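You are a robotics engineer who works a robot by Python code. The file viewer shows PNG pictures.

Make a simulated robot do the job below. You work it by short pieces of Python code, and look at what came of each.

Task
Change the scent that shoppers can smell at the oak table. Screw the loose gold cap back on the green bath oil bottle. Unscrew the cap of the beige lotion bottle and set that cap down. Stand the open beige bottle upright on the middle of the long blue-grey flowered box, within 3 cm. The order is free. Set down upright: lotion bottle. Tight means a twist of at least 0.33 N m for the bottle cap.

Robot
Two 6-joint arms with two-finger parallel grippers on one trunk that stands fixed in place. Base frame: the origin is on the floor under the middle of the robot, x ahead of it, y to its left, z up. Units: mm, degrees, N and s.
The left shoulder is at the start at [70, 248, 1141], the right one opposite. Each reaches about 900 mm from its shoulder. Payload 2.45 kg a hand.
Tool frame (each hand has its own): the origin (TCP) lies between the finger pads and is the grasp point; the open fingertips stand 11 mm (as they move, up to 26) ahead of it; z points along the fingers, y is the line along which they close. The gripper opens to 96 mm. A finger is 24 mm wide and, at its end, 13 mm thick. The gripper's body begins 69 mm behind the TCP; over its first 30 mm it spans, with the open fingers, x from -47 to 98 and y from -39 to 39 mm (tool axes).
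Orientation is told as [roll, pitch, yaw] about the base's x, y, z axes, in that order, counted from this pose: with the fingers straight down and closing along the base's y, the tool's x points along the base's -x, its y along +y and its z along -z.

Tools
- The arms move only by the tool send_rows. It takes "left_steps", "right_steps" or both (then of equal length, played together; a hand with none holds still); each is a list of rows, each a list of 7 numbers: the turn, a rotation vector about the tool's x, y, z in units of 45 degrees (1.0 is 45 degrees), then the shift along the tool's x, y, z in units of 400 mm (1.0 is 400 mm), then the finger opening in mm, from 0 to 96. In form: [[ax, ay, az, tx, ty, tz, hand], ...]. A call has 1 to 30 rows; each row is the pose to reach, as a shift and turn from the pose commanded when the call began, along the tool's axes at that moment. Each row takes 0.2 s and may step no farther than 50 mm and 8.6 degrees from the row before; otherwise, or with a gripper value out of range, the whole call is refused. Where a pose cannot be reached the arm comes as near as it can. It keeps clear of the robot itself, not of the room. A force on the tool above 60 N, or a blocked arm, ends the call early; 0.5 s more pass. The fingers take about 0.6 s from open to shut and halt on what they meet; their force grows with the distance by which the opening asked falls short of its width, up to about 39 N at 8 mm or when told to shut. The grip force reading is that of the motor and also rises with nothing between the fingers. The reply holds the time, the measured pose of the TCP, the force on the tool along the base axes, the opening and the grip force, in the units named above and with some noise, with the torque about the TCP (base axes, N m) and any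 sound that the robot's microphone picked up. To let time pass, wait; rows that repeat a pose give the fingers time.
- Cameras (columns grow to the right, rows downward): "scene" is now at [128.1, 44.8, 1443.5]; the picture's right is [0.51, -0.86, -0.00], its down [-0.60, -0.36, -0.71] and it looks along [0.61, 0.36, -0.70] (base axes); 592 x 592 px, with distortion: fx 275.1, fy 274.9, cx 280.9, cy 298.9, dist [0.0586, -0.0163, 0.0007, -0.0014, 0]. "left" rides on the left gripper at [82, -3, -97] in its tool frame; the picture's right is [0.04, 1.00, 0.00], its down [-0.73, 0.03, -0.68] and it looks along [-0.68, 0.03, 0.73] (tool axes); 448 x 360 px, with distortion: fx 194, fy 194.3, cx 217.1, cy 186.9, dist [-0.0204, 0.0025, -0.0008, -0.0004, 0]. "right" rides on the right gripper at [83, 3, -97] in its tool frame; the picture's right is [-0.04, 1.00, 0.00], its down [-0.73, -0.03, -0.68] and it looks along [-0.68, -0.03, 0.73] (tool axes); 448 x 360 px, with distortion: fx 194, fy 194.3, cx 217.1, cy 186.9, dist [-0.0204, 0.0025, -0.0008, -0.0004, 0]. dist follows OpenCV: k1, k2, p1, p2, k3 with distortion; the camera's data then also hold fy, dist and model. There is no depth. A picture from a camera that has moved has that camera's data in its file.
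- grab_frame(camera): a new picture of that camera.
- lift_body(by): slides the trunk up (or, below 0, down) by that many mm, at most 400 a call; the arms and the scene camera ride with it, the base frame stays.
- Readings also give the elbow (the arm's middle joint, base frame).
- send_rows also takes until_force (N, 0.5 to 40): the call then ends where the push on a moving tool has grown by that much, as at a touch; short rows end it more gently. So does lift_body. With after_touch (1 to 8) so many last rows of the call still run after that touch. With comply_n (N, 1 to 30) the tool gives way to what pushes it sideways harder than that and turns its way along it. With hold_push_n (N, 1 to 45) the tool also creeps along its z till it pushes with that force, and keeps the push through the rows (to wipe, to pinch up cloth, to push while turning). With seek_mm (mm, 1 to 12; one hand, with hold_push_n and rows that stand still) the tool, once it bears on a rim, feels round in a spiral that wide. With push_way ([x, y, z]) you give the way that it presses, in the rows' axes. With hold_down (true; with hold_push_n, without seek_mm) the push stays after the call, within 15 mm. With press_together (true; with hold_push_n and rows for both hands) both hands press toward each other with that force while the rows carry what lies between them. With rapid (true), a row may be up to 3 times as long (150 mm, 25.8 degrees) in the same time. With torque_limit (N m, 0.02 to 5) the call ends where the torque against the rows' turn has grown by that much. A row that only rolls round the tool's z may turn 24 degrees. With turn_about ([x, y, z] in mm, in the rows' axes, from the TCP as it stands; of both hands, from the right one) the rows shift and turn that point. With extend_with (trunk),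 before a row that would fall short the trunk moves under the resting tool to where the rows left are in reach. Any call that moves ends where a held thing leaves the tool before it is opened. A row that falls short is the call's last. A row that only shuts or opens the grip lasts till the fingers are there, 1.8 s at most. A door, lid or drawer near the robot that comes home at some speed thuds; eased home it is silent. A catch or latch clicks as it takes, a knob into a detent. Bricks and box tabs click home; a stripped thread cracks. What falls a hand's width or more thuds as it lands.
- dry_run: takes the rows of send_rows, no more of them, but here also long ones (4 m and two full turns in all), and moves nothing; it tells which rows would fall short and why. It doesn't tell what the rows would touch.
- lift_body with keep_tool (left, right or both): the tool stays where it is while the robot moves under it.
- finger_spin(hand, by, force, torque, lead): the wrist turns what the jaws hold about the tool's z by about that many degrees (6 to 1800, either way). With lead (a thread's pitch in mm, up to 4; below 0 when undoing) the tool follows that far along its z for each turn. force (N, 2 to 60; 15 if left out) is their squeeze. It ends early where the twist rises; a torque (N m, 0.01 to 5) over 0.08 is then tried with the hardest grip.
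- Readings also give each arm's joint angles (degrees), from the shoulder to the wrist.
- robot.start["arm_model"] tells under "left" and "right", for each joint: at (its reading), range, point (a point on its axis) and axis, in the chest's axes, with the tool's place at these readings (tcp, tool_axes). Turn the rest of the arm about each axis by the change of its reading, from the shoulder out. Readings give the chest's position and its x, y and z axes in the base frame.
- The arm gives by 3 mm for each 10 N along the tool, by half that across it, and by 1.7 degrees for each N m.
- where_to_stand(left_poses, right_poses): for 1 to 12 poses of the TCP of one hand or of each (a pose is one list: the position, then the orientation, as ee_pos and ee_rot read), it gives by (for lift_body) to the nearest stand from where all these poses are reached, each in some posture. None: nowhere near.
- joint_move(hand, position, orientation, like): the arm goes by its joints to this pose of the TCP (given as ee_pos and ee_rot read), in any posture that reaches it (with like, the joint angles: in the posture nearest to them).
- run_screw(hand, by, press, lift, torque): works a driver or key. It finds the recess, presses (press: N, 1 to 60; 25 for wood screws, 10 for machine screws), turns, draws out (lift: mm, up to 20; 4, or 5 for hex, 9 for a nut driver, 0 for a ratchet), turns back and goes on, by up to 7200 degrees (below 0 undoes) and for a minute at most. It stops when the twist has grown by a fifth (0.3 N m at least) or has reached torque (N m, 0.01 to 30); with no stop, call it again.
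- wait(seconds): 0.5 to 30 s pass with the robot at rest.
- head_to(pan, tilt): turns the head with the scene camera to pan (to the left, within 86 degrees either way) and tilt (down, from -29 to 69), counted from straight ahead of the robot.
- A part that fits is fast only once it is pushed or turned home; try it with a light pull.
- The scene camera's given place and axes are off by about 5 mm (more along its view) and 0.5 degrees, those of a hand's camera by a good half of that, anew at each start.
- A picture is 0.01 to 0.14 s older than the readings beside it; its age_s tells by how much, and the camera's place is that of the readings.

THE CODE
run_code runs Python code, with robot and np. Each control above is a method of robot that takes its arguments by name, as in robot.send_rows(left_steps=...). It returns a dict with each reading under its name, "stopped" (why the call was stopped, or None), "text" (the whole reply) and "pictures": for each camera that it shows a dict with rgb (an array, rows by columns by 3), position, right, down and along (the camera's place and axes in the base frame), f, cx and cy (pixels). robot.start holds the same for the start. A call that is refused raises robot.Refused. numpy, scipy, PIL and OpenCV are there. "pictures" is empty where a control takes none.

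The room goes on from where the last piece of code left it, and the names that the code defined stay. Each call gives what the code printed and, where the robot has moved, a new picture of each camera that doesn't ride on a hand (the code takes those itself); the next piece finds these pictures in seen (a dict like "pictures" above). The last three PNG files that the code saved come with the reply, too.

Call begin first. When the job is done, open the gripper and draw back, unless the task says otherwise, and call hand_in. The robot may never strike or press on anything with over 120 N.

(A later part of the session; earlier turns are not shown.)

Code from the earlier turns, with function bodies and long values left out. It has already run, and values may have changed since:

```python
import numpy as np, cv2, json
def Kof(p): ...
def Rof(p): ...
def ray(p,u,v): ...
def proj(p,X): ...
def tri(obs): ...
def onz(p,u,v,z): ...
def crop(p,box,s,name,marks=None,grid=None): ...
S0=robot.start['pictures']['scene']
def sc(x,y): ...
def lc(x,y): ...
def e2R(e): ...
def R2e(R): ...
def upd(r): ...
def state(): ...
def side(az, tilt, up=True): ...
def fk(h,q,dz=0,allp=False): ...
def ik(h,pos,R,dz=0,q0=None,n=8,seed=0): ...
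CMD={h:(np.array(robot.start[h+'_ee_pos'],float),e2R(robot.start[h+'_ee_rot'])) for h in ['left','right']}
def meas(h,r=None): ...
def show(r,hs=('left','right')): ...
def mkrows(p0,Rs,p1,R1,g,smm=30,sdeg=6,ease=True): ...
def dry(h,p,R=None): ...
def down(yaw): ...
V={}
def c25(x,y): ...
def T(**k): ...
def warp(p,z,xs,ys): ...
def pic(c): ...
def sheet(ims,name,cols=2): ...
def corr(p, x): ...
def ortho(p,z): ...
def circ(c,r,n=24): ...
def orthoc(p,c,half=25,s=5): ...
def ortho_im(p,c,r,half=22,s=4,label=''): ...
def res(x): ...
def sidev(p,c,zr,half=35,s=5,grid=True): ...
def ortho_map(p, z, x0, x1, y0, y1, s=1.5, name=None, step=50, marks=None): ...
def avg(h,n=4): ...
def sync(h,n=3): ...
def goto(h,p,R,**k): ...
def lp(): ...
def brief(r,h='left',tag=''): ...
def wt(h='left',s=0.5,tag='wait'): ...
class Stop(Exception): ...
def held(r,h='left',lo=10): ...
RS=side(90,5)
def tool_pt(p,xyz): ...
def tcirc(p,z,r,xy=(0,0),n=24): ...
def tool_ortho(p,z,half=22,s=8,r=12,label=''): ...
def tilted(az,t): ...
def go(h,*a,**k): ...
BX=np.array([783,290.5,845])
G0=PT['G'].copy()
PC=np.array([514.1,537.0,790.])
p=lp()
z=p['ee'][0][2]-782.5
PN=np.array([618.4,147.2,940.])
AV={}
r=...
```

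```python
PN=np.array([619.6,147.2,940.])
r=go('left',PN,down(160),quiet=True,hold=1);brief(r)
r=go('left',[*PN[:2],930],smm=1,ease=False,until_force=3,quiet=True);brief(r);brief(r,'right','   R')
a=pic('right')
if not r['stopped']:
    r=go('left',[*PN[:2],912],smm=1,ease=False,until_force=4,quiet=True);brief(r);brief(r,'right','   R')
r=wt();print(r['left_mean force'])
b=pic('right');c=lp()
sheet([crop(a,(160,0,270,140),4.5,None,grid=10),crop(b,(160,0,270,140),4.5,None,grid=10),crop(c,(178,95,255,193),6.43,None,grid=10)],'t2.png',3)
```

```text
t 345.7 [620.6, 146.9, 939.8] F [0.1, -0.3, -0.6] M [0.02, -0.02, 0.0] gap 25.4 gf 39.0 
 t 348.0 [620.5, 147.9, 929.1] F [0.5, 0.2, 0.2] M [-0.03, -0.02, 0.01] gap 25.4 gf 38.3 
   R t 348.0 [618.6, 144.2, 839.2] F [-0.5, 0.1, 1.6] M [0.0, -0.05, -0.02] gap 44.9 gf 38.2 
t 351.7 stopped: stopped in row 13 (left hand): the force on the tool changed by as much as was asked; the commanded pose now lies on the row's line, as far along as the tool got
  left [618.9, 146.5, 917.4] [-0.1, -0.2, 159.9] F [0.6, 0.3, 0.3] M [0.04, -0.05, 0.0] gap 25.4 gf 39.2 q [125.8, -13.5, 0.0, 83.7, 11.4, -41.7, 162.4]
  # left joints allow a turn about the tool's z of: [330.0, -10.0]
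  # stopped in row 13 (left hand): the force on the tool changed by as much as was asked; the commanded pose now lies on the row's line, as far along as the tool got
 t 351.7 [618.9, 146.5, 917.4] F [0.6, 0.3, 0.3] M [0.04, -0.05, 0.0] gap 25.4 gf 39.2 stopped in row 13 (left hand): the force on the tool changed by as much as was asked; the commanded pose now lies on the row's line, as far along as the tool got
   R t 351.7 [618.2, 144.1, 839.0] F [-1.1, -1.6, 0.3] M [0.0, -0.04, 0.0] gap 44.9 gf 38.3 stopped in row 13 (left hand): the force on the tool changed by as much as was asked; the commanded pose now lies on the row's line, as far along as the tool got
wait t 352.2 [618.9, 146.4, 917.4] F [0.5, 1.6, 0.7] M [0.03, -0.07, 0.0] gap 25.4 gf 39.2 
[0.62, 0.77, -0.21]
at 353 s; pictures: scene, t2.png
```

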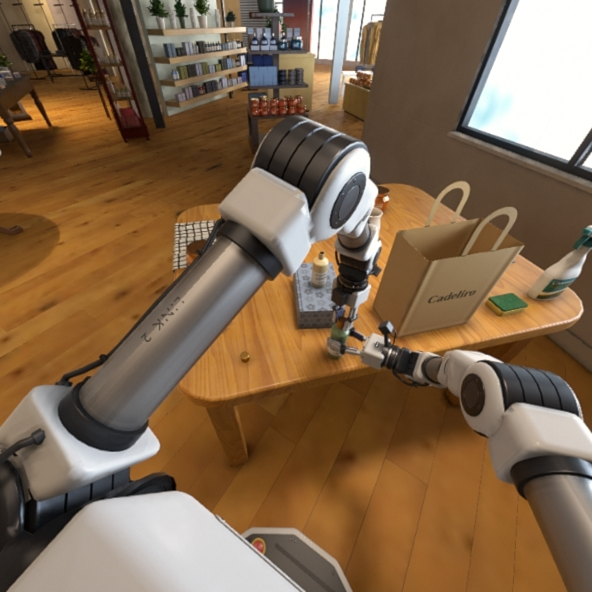

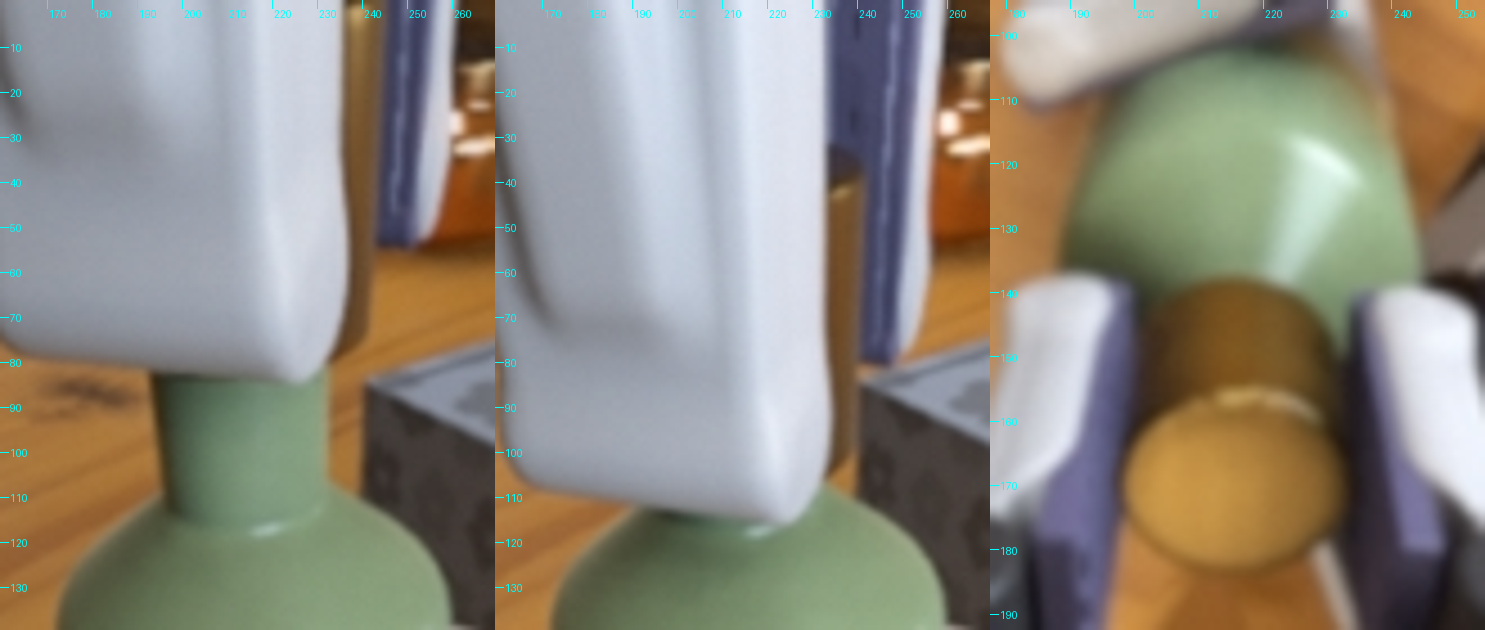

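```python
def mt(r,tag=''):
    print(tag,'z',r['left_ee_pos'],'yaw',r['left_ee_rot'][2],'F',r.get('left_mean force',r['left_ft_force']),'M',r['left_moment'],'| R F',r.get('right_mean force',r['right_ft_force']),'M',r['right_moment'],'gap',r['left_finger_gap'],r['stopped'] or '', [l for l in r['text'].split('\n') if 'sound' in l or 'heard' in l])
PN=CMD['left'][0].copy();PN[:2]+=[0.2,0.3];PN[2]-=1.5
yaw=160
r=go('left',PN,down(yaw),quiet=True,hold=3);mt(r)
TV={}
for y2 in [125,90,45,0,-45,-90]:
    PN[2]-=4*(yaw-y2)/360;yaw=y2
    r=go('left',PN,down(yaw),sdeg=5,ease=False,quiet=True,torque_limit=0.2,hold=2);mt(r,str(yaw))
    if r['stopped']: break
    if yaw in(90,-90): TV[yaw]=pic('right')
TV['end']=pic('right')
sheet([crop(TV[k],(150,20,280,260),3.5,None,grid=20) for k in TV],'t2.png',3)
```

```text
z [618.9, 146.8, 917.3] yaw 159.8 F [-0.43, 1.56, 4.46] M [0.18, 0.1, -0.03] | R F [0.93, -1.05, -0.13] M [-0.06, 0.03, -0.02] gap 25.4  []
125 z [619.0, 146.2, 917.0] yaw 125.0 F [-3.08, -0.94, 5.02] M [-0.04, 0.08, 0.0] | R F [2.3, 0.03, -0.2] M [-0.04, 0.11, -0.03] gap 25.4  []
90 z [619.3, 146.3, 917.4] yaw 90.2 F [-4.06, -1.02, 5.54] M [-0.03, 0.08, 0.03] | R F [3.22, 1.05, -0.15] M [-0.06, 0.13, -0.04] gap 25.4  []
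45 z [619.8, 145.8, 917.6] yaw 44.7 F [-6.45, -1.57, 6.7] M [-0.06, 0.3, 0.03] | R F [4.97, 1.51, 0.27] M [-0.05, 0.21, -0.03] gap 25.4  []
0 z [620.6, 146.4, 916.2] yaw -0.1 F [-7.42, -1.4, 6.46] M [-0.05, 0.22, 0.04] | R F [6.02, 2.06, -0.09] M [-0.04, 0.26, -0.01] gap 25.4  []
-45 z [620.4, 146.6, 915.7] yaw -44.8 F [-5.33, 2.53, 5.86] M [0.1, 0.18, 0.02] | R F [4.88, -0.9, 0.24] M [0.06, 0.17, -0.02] gap 25.4  []
-90 z [620.2, 148.0, 914.8] yaw -89.8 F [-2.85, 2.97, 3.36] M [0.11, 0.16, 0.25] | R F [2.7, -2.32, 0.41] M [0.09, 0.07, -0.22] gap 25.4  []
at 370 s; pictures: scene, t2.png
```

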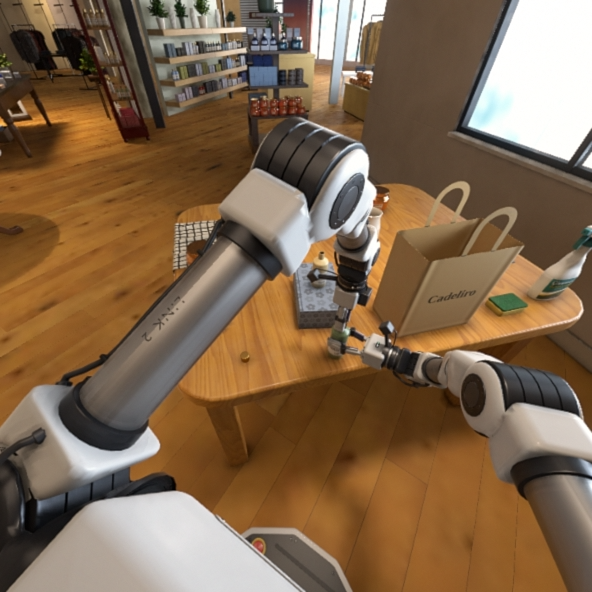

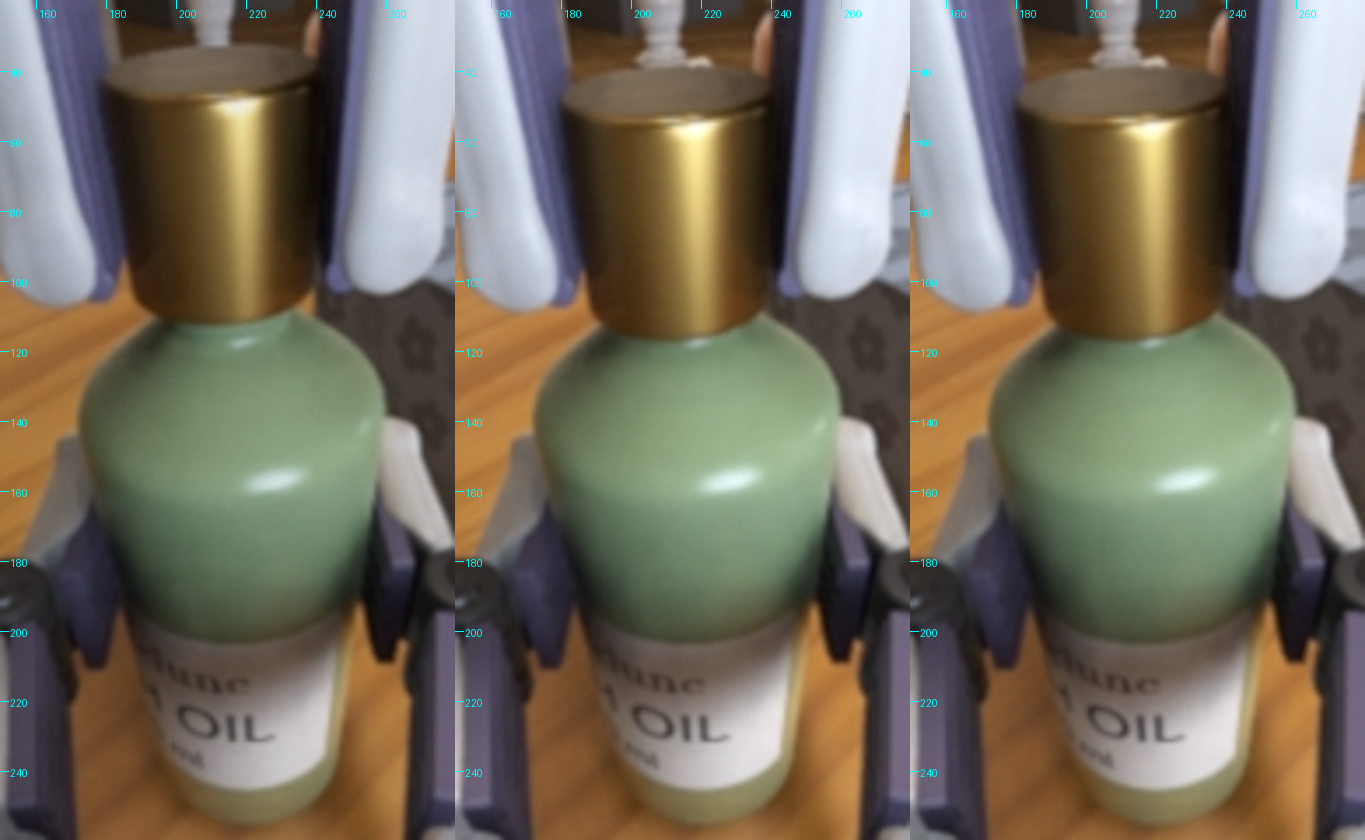

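```python
def tq(n=3):
    a=[];b=[]
    for i in range(n):
        r=upd(robot.wait(seconds=0.5));a.append(r['left_moment'][2]);b.append(r['right_moment'][2])
    return round(float(np.mean(a)),3),round(float(np.mean(b)),3)
PN[:2]+=[-0.4,0.4]
print(tq())
for i in range(10):
    PN[2]-=4*3/360;yaw-=3
    r=go('left',PN,down(yaw),sdeg=1.5,ease=False,quiet=True,hold=1);mt(r,str(yaw))
    t=tq();print('   twist',t)
    if r['stopped'] or t[0]>0.44: break
TV['end2']=pic('right')
sheet([crop(TV[k],(150,20,280,260),3.5,None,grid=20) for k in ['end','end2']],'t2.png',2)
```

```text
(0.22, -0.213)
-93 z [620.2, 148.3, 914.8] yaw -92.6 F [-0.5, 1.7, 3.3] M [-0.04, 0.02, 0.3] | R F [3.1, -1.6, 0.5] M [-0.02, 0.01, -0.27] gap 25.4  []
   twist (0.287, -0.26)
-96 z [619.9, 148.5, 914.7] yaw -95.6 F [-1.5, 1.4, 2.5] M [0.05, 0.06, 0.32] | R F [2.2, -1.9, 0.6] M [0.01, -0.06, -0.34] gap 25.4  []
   twist (0.347, -0.313)
-99 z [620.4, 148.0, 914.7] yaw -98.5 F [-0.8, 1.4, 3.1] M [0.04, 0.0, 0.41] | R F [2.8, -1.4, 1.6] M [0.02, 0.0, -0.33] gap 25.4  []
   twist (0.407, -0.39)
-102 z [620.1, 148.1, 914.6] yaw -101.3 F [-1.0, 1.9, 3.1] M [0.02, 0.04, 0.42] | R F [2.6, -1.9, 0.8] M [-0.02, -0.01, -0.44] gap 25.4  []
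   twist (0.43, -0.42)
-105 z [620.3, 148.2, 914.6] yaw -104.2 F [-0.5, 1.4, 1.6] M [0.02, -0.01, 0.48] | R F [0.2, 0.4, 1.6] M [-0.08, -0.01, -0.5] gap 25.4  []
   twist (0.49, -0.493)
at 384 s; pictures: scene, t2.png
```

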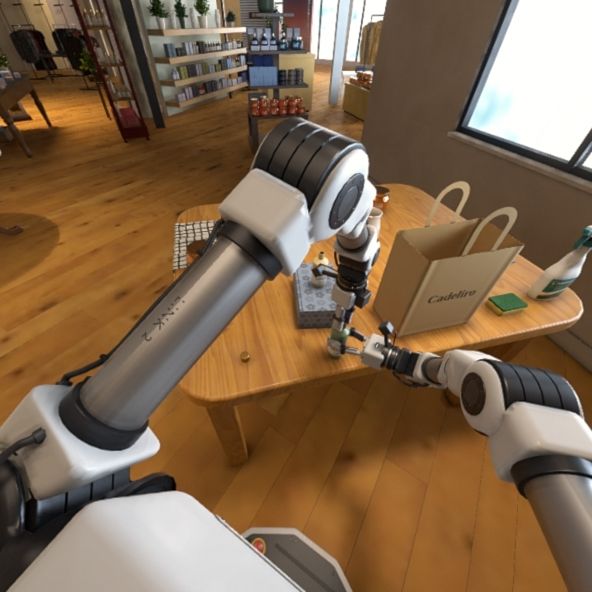

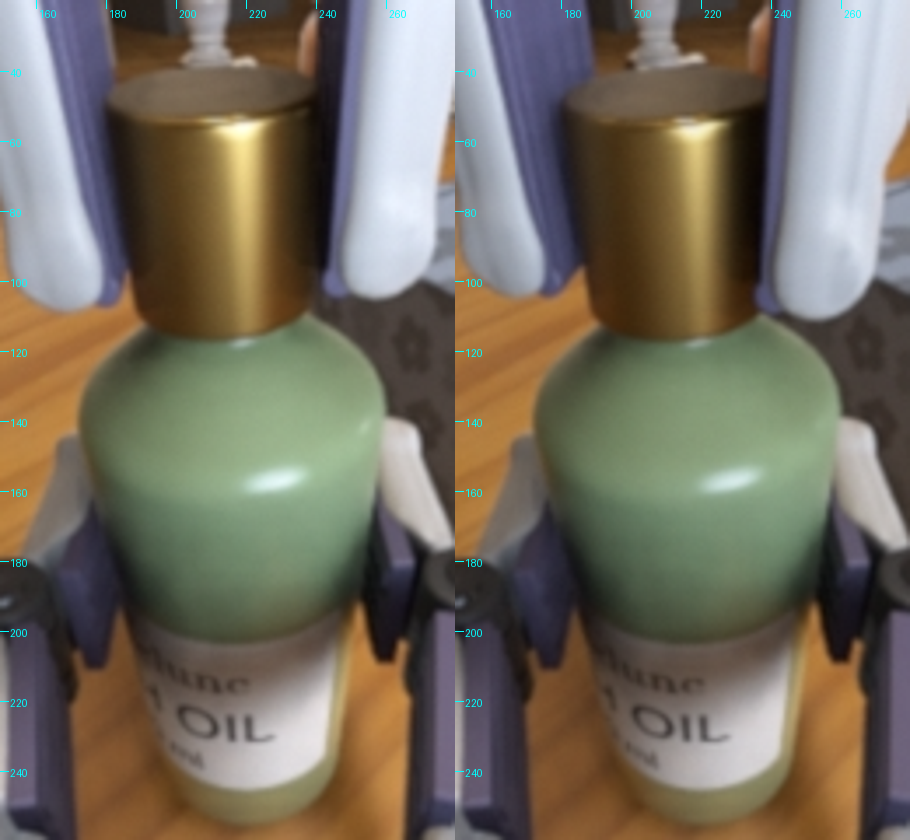

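```python
r=go('left',g=42,quiet=True,hold=2);mt(r)
r=go('left',[620,147,965],smm=15,quiet=True,until_force=4);brief(r)
TV['end3']=pic('right')
r=go('right',g=54,hold=2,quiet=True);r=go('right',g=85,quiet=True);brief(r,'right')
r=go('right',[619.5,20,842],RS,smm=20,quiet=True);brief(r,'right')
r=go('left',[620,147,965],down(0),g=70,quiet=True);sync('left',1)
r=go('left',[620,147,945],down(0),quiet=True);brief(r)
p=lp();V['G6']=p;V['R16']=pic('right')
sheet([crop(TV['end3'],(150,20,280,260),3,None,grid=20),crop(V['R16'],(150,0,280,240),3,None,grid=20),
 crop(p,(150,20,280,260),3,None,marks=np.r_[proj(p,circ([619.7,147,908],12)),proj(p,circ([619.7,147,866],24)),proj(p,circ([619.7,147,760],24))],grid=20)],'t2.png',3)
```

```text
z [620.8, 148.0, 914.1] yaw -105.3 F [-0.14, 0.3, 0.79] M [-0.01, 0.02, -0.04] | R F [-0.14, -0.43, 0.69] M [-0.04, 0.01, 0.01] gap 42.0  []
 t 387.0 [619.6, 147.8, 964.8] F [0.0, 0.6, 0.2] M [0.02, 0.01, 0.0] gap 42.0 gf 0.1 
 t 389.3 [617.7, 144.0, 838.5] F [1.0, 0.2, 0.1] M [0.02, 0.0, -0.03] gap 85.1 gf 0.0 
 t 392.1 [618.1, 20.6, 843.2] F [-0.2, -0.4, 0.1] M [0.03, 0.0, 0.0] gap 85.1 gf 0.1 
sync left d [1.1 0.7 0.7] [ 0.1 -0.  -0.1] sd [0. 0. 0.]
 t 398.1 [619.2, 144.7, 945.7] F [-0.1, 0.6, -0.3] M [0.01, 0.02, 0.0] gap 70.0 gf 0.0
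at 399 s; pictures: scene, t2.png
```

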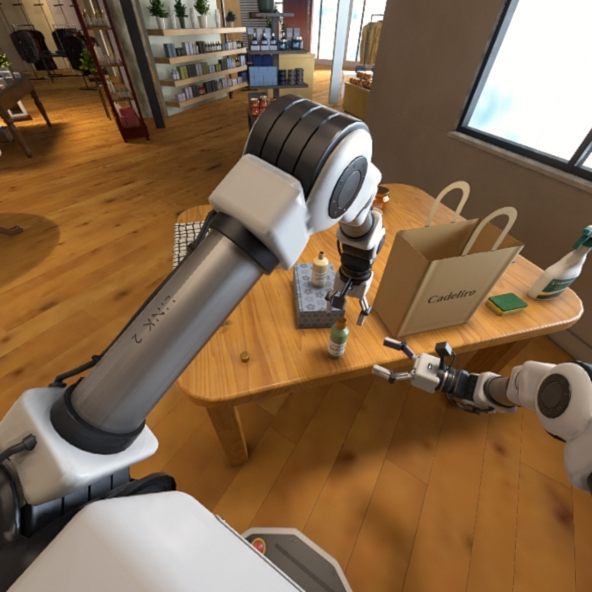

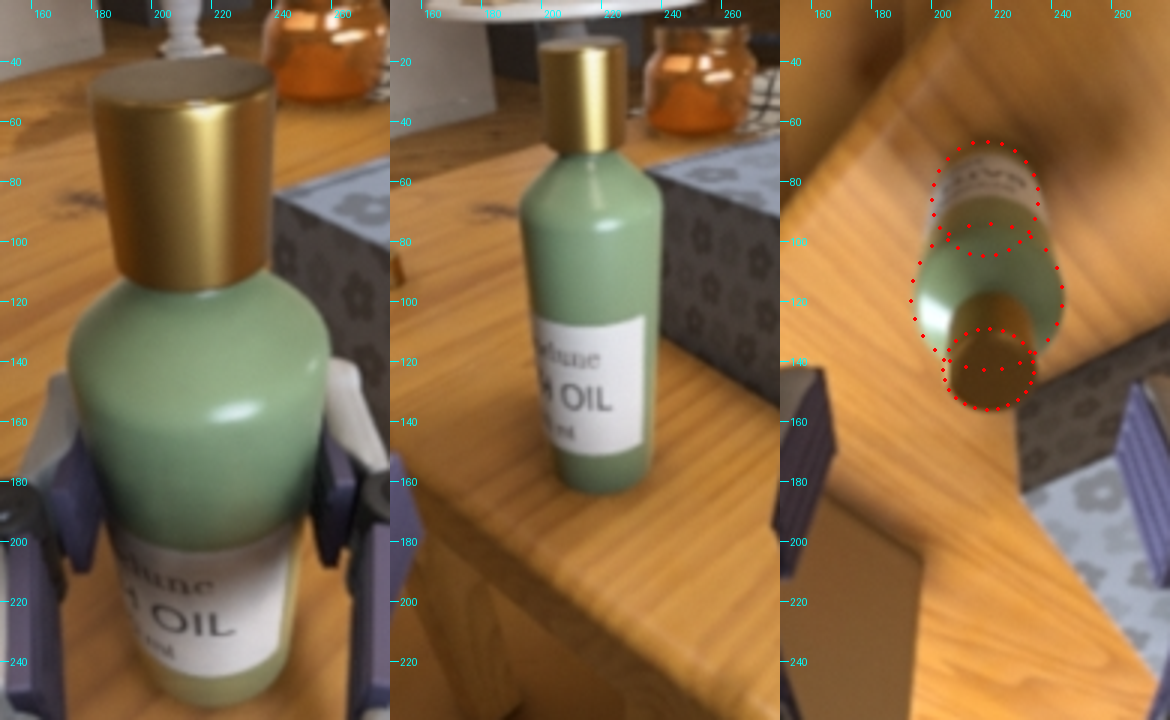

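```python
PB=np.array([621,150,857.])
try:
    r=go('left',PB,down(0),smm=15,until_force=4,quiet=True);brief(r)
    if r['stopped']: raise Stop('touch')
    V['G7']=lp()
    r=go('left',g=54,hold=1,quiet=True);brief(r)
    r=go('left',g=0,hold=1,quiet=True);brief(r);r=wt();held(r,lo=40)
    ZG2=r['left_ee_pos'][2]
    r=go('left',PB+[0,0,5],smm=1.5,quiet=True);brief(r);held(r);r=wt();held(r)
    r=go('left',PB+[0,0,15],smm=3,quiet=True);brief(r);held(r);r=wt();held(r)
except Stop as e: print('STOP',e)
V['G8']=lp()
sheet([crop(V[k],(120,60,320,270),3.5,None,grid=20) for k in ['G4','G8']],'t1.png')
```

```text
t 403.2 [621.5, 148.1, 857.1] F [0.4, 0.0, -0.1] M [0.01, -0.01, -0.01] gap 70.0 gf 0.1 
 t 404.5 [621.3, 148.3, 857.4] F [-0.2, -0.5, 0.2] M [-0.01, 0.0, 0.01] gap 53.8 gf 0.0 
 t 405.5 [620.7, 148.2, 857.2] F [0.4, 0.8, -0.1] M [0.06, -0.02, -0.01] gap 47.7 gf 38.6 
wait t 406.0 [620.7, 148.2, 857.2] F [-0.6, 0.7, -0.4] M [0.05, 0.02, -0.01] gap 47.7 gf 39.4 
 t 407.2 [621.4, 148.8, 861.1] F [0.5, 0.3, -2.1] M [-0.03, 0.02, 0.02] gap 47.7 gf 39.3 
wait t 407.7 [621.4, 148.7, 861.0] F [0.3, 0.5, -1.6] M [-0.03, -0.02, -0.01] gap 47.7 gf 38.7 
 t 408.9 [620.2, 147.9, 872.8] F [0.3, 0.4, -2.1] M [-0.02, -0.02, 0.03] gap 47.7 gf 38.8 
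wait t 409.4 [620.2, 147.9, 872.5] F [-0.4, 0.3, -1.2] M [-0.02, 0.0, -0.03] gap 47.7 gf 38.7
at 410 s; pictures: scene, t1.png
```

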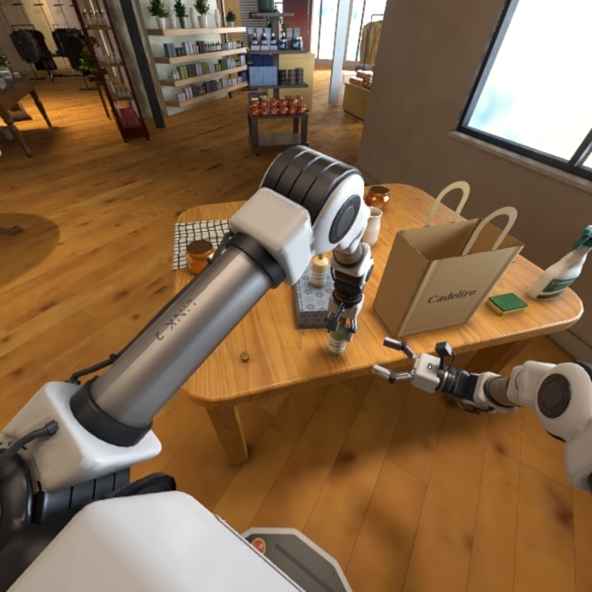

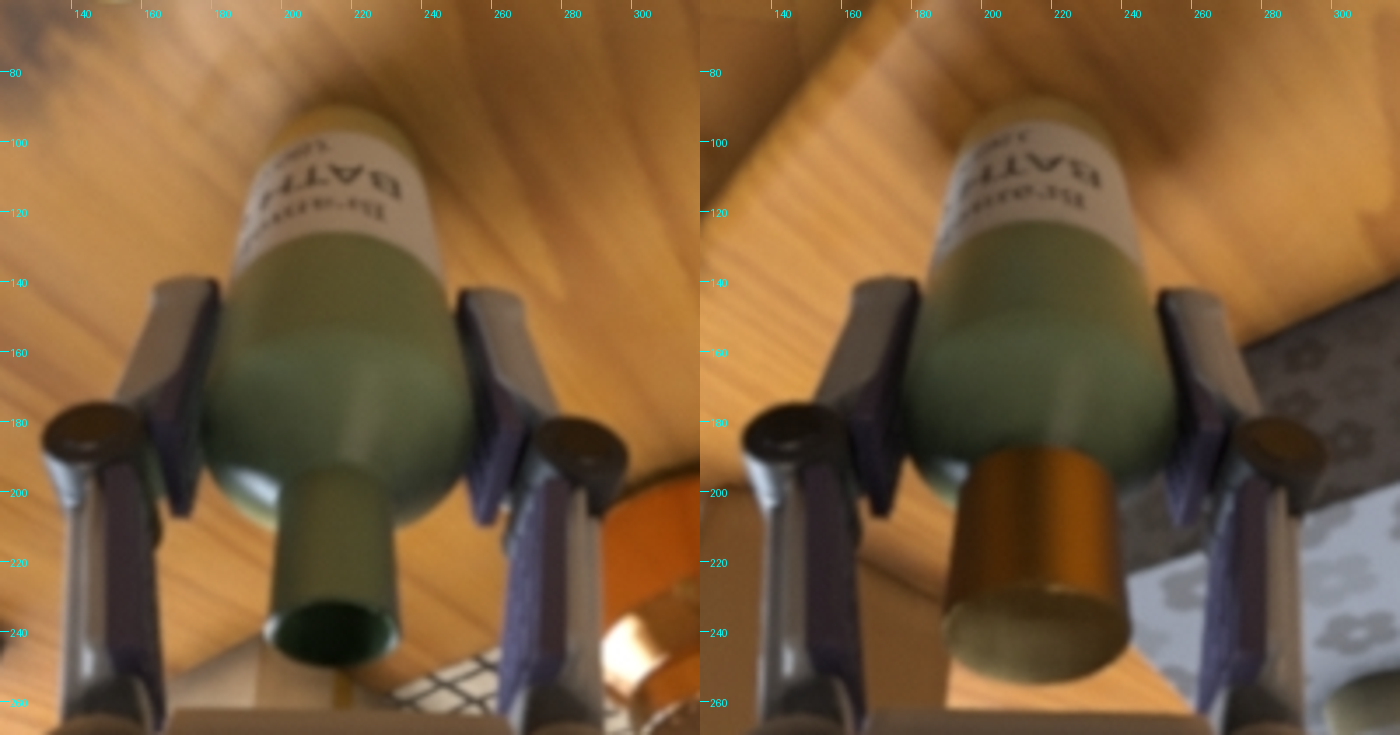

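```python
try:
    for P in [[565,280,875],[575,450,875],[573,594,875]]:
        r=go('left',P,smm=16,quiet=True);brief(r);held(r)
    sync('left',1)
    r=go('left',[573,593.5,864],smm=5,until_force=3,quiet=True);brief(r);held(r)
    r=go('left',[573,593.5,850],smm=1,ease=False,until_force=3,quiet=True);brief(r)
    for i in range(6):
        r=upd(robot.wait(seconds=0.8));print(r['left_ee_pos'],r['left_mean force'])
        if r['left_mean force'][2]>-0.5: break
        r=go('left',CMD['left'][0]+[0,0,-0.8],quiet=True,hold=1)
    else: raise Stop('no table')
    r=go('left',g=53,hold=2,quiet=True);brief(r)
    r=go('left',g=72,hold=1,quiet=True);brief(r)
    r=go('left',[572,594,945],smm=18,quiet=True,until_force=4);brief(r)
except Stop as e: print('STOP',e)
p=lp();V['G9']=p
sheet([crop(q,(100,20,340,240),3,None,marks=np.r_[proj(q,circ([*G0[:2],866],24)),proj(q,circ([*G0[:2],760],24))],grid=20) for q in (V['G1'],p)],'t1.png')
```

```text
t 413.0 [565.0, 277.9, 874.2] F [0.8, -0.3, -2.4] M [-0.01, 0.0, -0.02] gap 47.7 gf 39.3 
 t 417.1 [575.1, 450.1, 874.5] F [0.2, -0.8, -1.8] M [-0.01, -0.03, -0.01] gap 47.7 gf 39.1 
 t 420.4 [574.7, 592.9, 873.7] F [0.8, 0.2, -1.9] M [0.0, 0.0, -0.02] gap 47.7 gf 39.1 
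sync left d [ 1.6 -0.9 -1.6] [-0.1 -0.1 -0.1] sd [0. 0. 0.]
 t 421.9 [571.8, 593.7, 863.3] F [0.2, 0.9, -1.5] M [0.01, 0.03, 0.01] gap 47.7 gf 38.5 
t 424.4 stopped: stopped in row 10 (left hand): the force on the tool changed by as much as was asked; the commanded pose now lies on the row's line, as far along as the tool got
  left [572.0, 594.9, 857.7] [-0.1, -0.1, -0.1] F [0.2, -0.4, -0.8] M [0.0, -0.02, 0.0] gap 47.7 gf 39.1 q [117.8, 40.6, 0.0, 66.4, -23.9, -47.7, -20.7]
  # left joints allow a turn about the tool's z of: [150.0, -190.0]
  # stopped in row 10 (left hand): the force on the tool changed by as much as was asked; the commanded pose now lies on the row's line, as far along as the tool got
 t 424.4 [572.0, 594.9, 857.7] F [0.2, -0.4, -0.8] M [0.0, -0.02, 0.0] gap 47.7 gf 39.1 stopped in row 10 (left hand): the force on the tool changed by as much as was asked; the commanded pose now lies on the row's line, as far along as the tool got
[571.9, 594.9, 857.7] [0.24, 0.04, -0.69]
[570.1, 592.8, 857.9] [0.74, 0.4, 1.47]
 t 427.5 [569.9, 592.8, 857.8] F [-0.1, -0.6, 0.2] M [0.02, 0.0, 0.01] gap 53.1 gf 0.1 
 t 428.3 [571.1, 593.8, 856.7] F [0.2, -0.6, 0.0] M [0.01, 0.0, 0.0] gap 72.2 gf 0.0 
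 t 432.3 [570.6, 592.7, 946.9] F [-0.2, -0.6, -0.1] M [0.0, 0.06, 0.02] gap 72.2 gf 0.0
at 433 s; pictures: scene, t1.png
```

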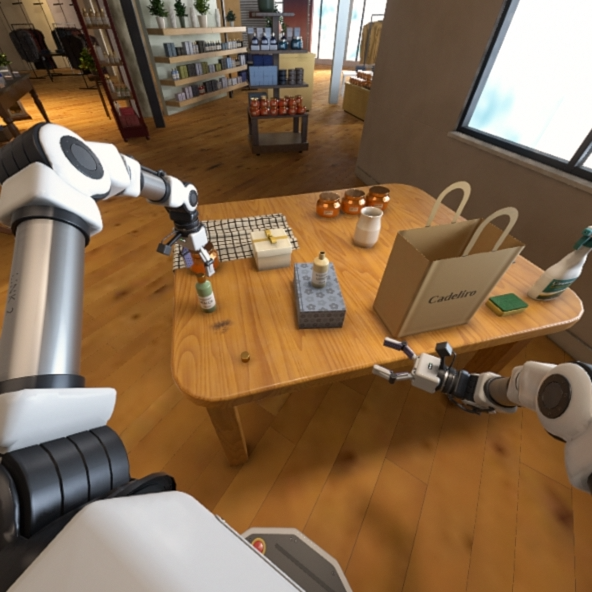

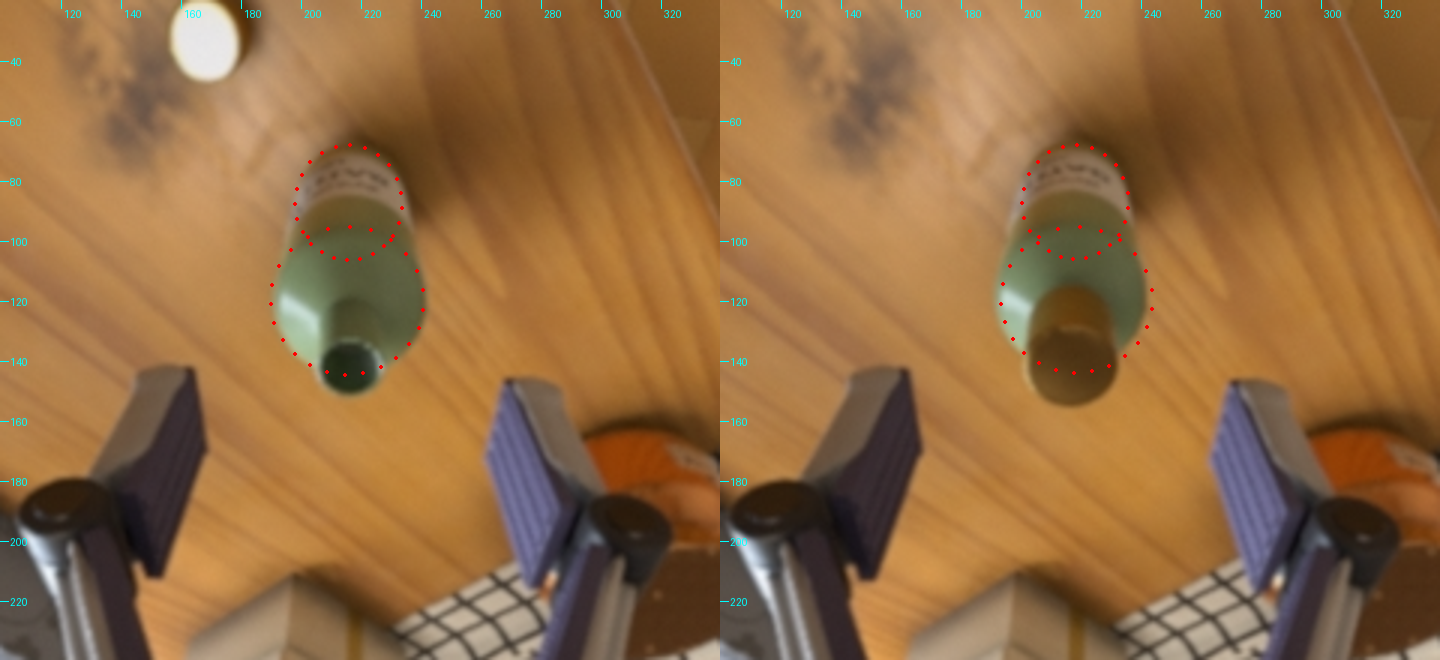

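```python
r=go('left',[560,580,1030],down(0),g=96,quiet=True)
dry('left',[470,480,1080],down(0))
r=go('left',[470,480,1080],down(0),quiet=True)
r=go('right',[590,-130,890],RS,g=96,quiet=True)
r=upd(robot.wait(seconds=2));show(r)
SF=pic('scene');LF=lp();RF=pic('right')
sheet([crop(q,(160,170,440,410),2.6,None) for q in (S0,SF)],'t1.png')
crop(LF,(40,40,400,280),3,'t2.png',marks=np.r_[proj(LF,circ(BX,23.5)),proj(LF,circ(BX+[0,0,126],9))])
```

```text
every row is in reach
t 439.7 stopped: None
  left [467.9, 478.7, 1079.7] [0.0, -0.1, 0.3] F [-0.3, 1.1, -0.1] M [0.02, -0.02, 0.02] gap 95.8 gf 0.1 q [164.3, 43.7, 0.0, 103.7, -47.4, -64.3, 10.7]
  right [588.3, -129.3, 891.0] [-5.8, 84.9, -95.6] F [0.1, -0.8, -1.7] M [-0.02, 0.01, 0.0] gap 95.9 gf 0.0 q [100.6, 10.6, 0.0, 78.2, 77.6, -87.5, 22.5]
at 441 s; pictures: scene, t1.png, t2.png
```

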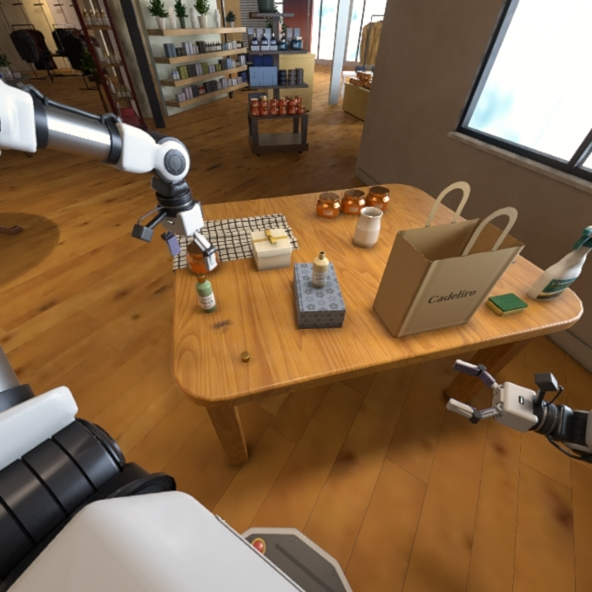

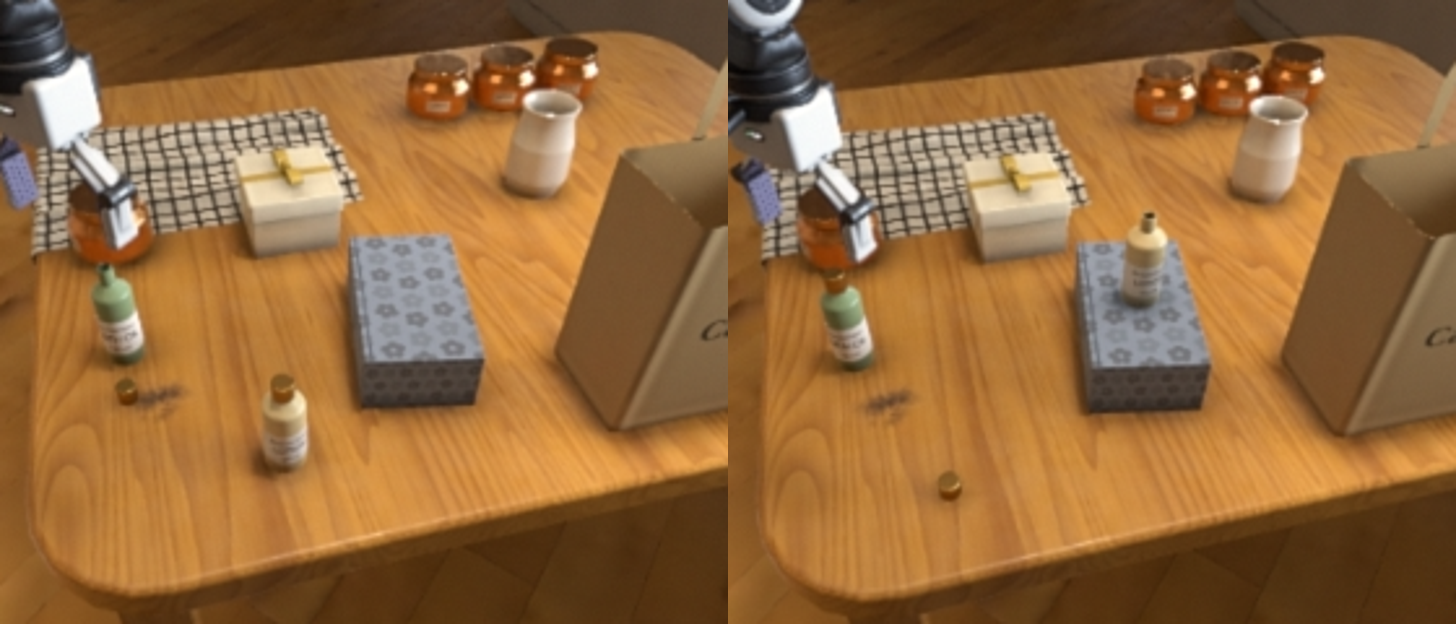

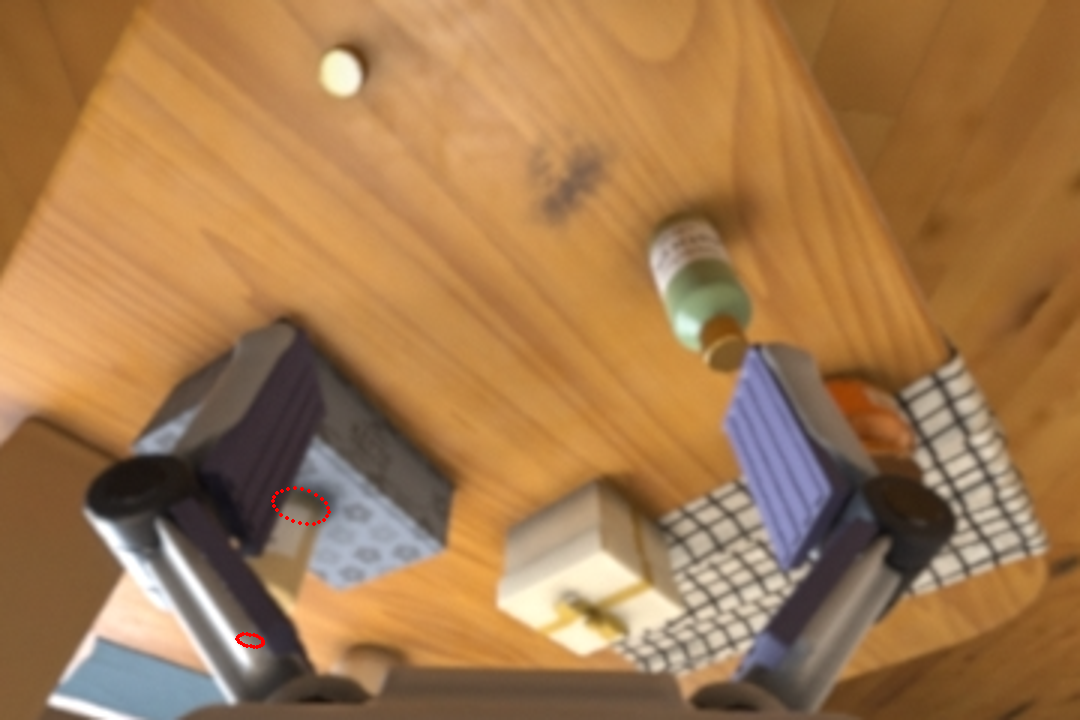

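Request:
hand_in()

```text
Handed in.
```

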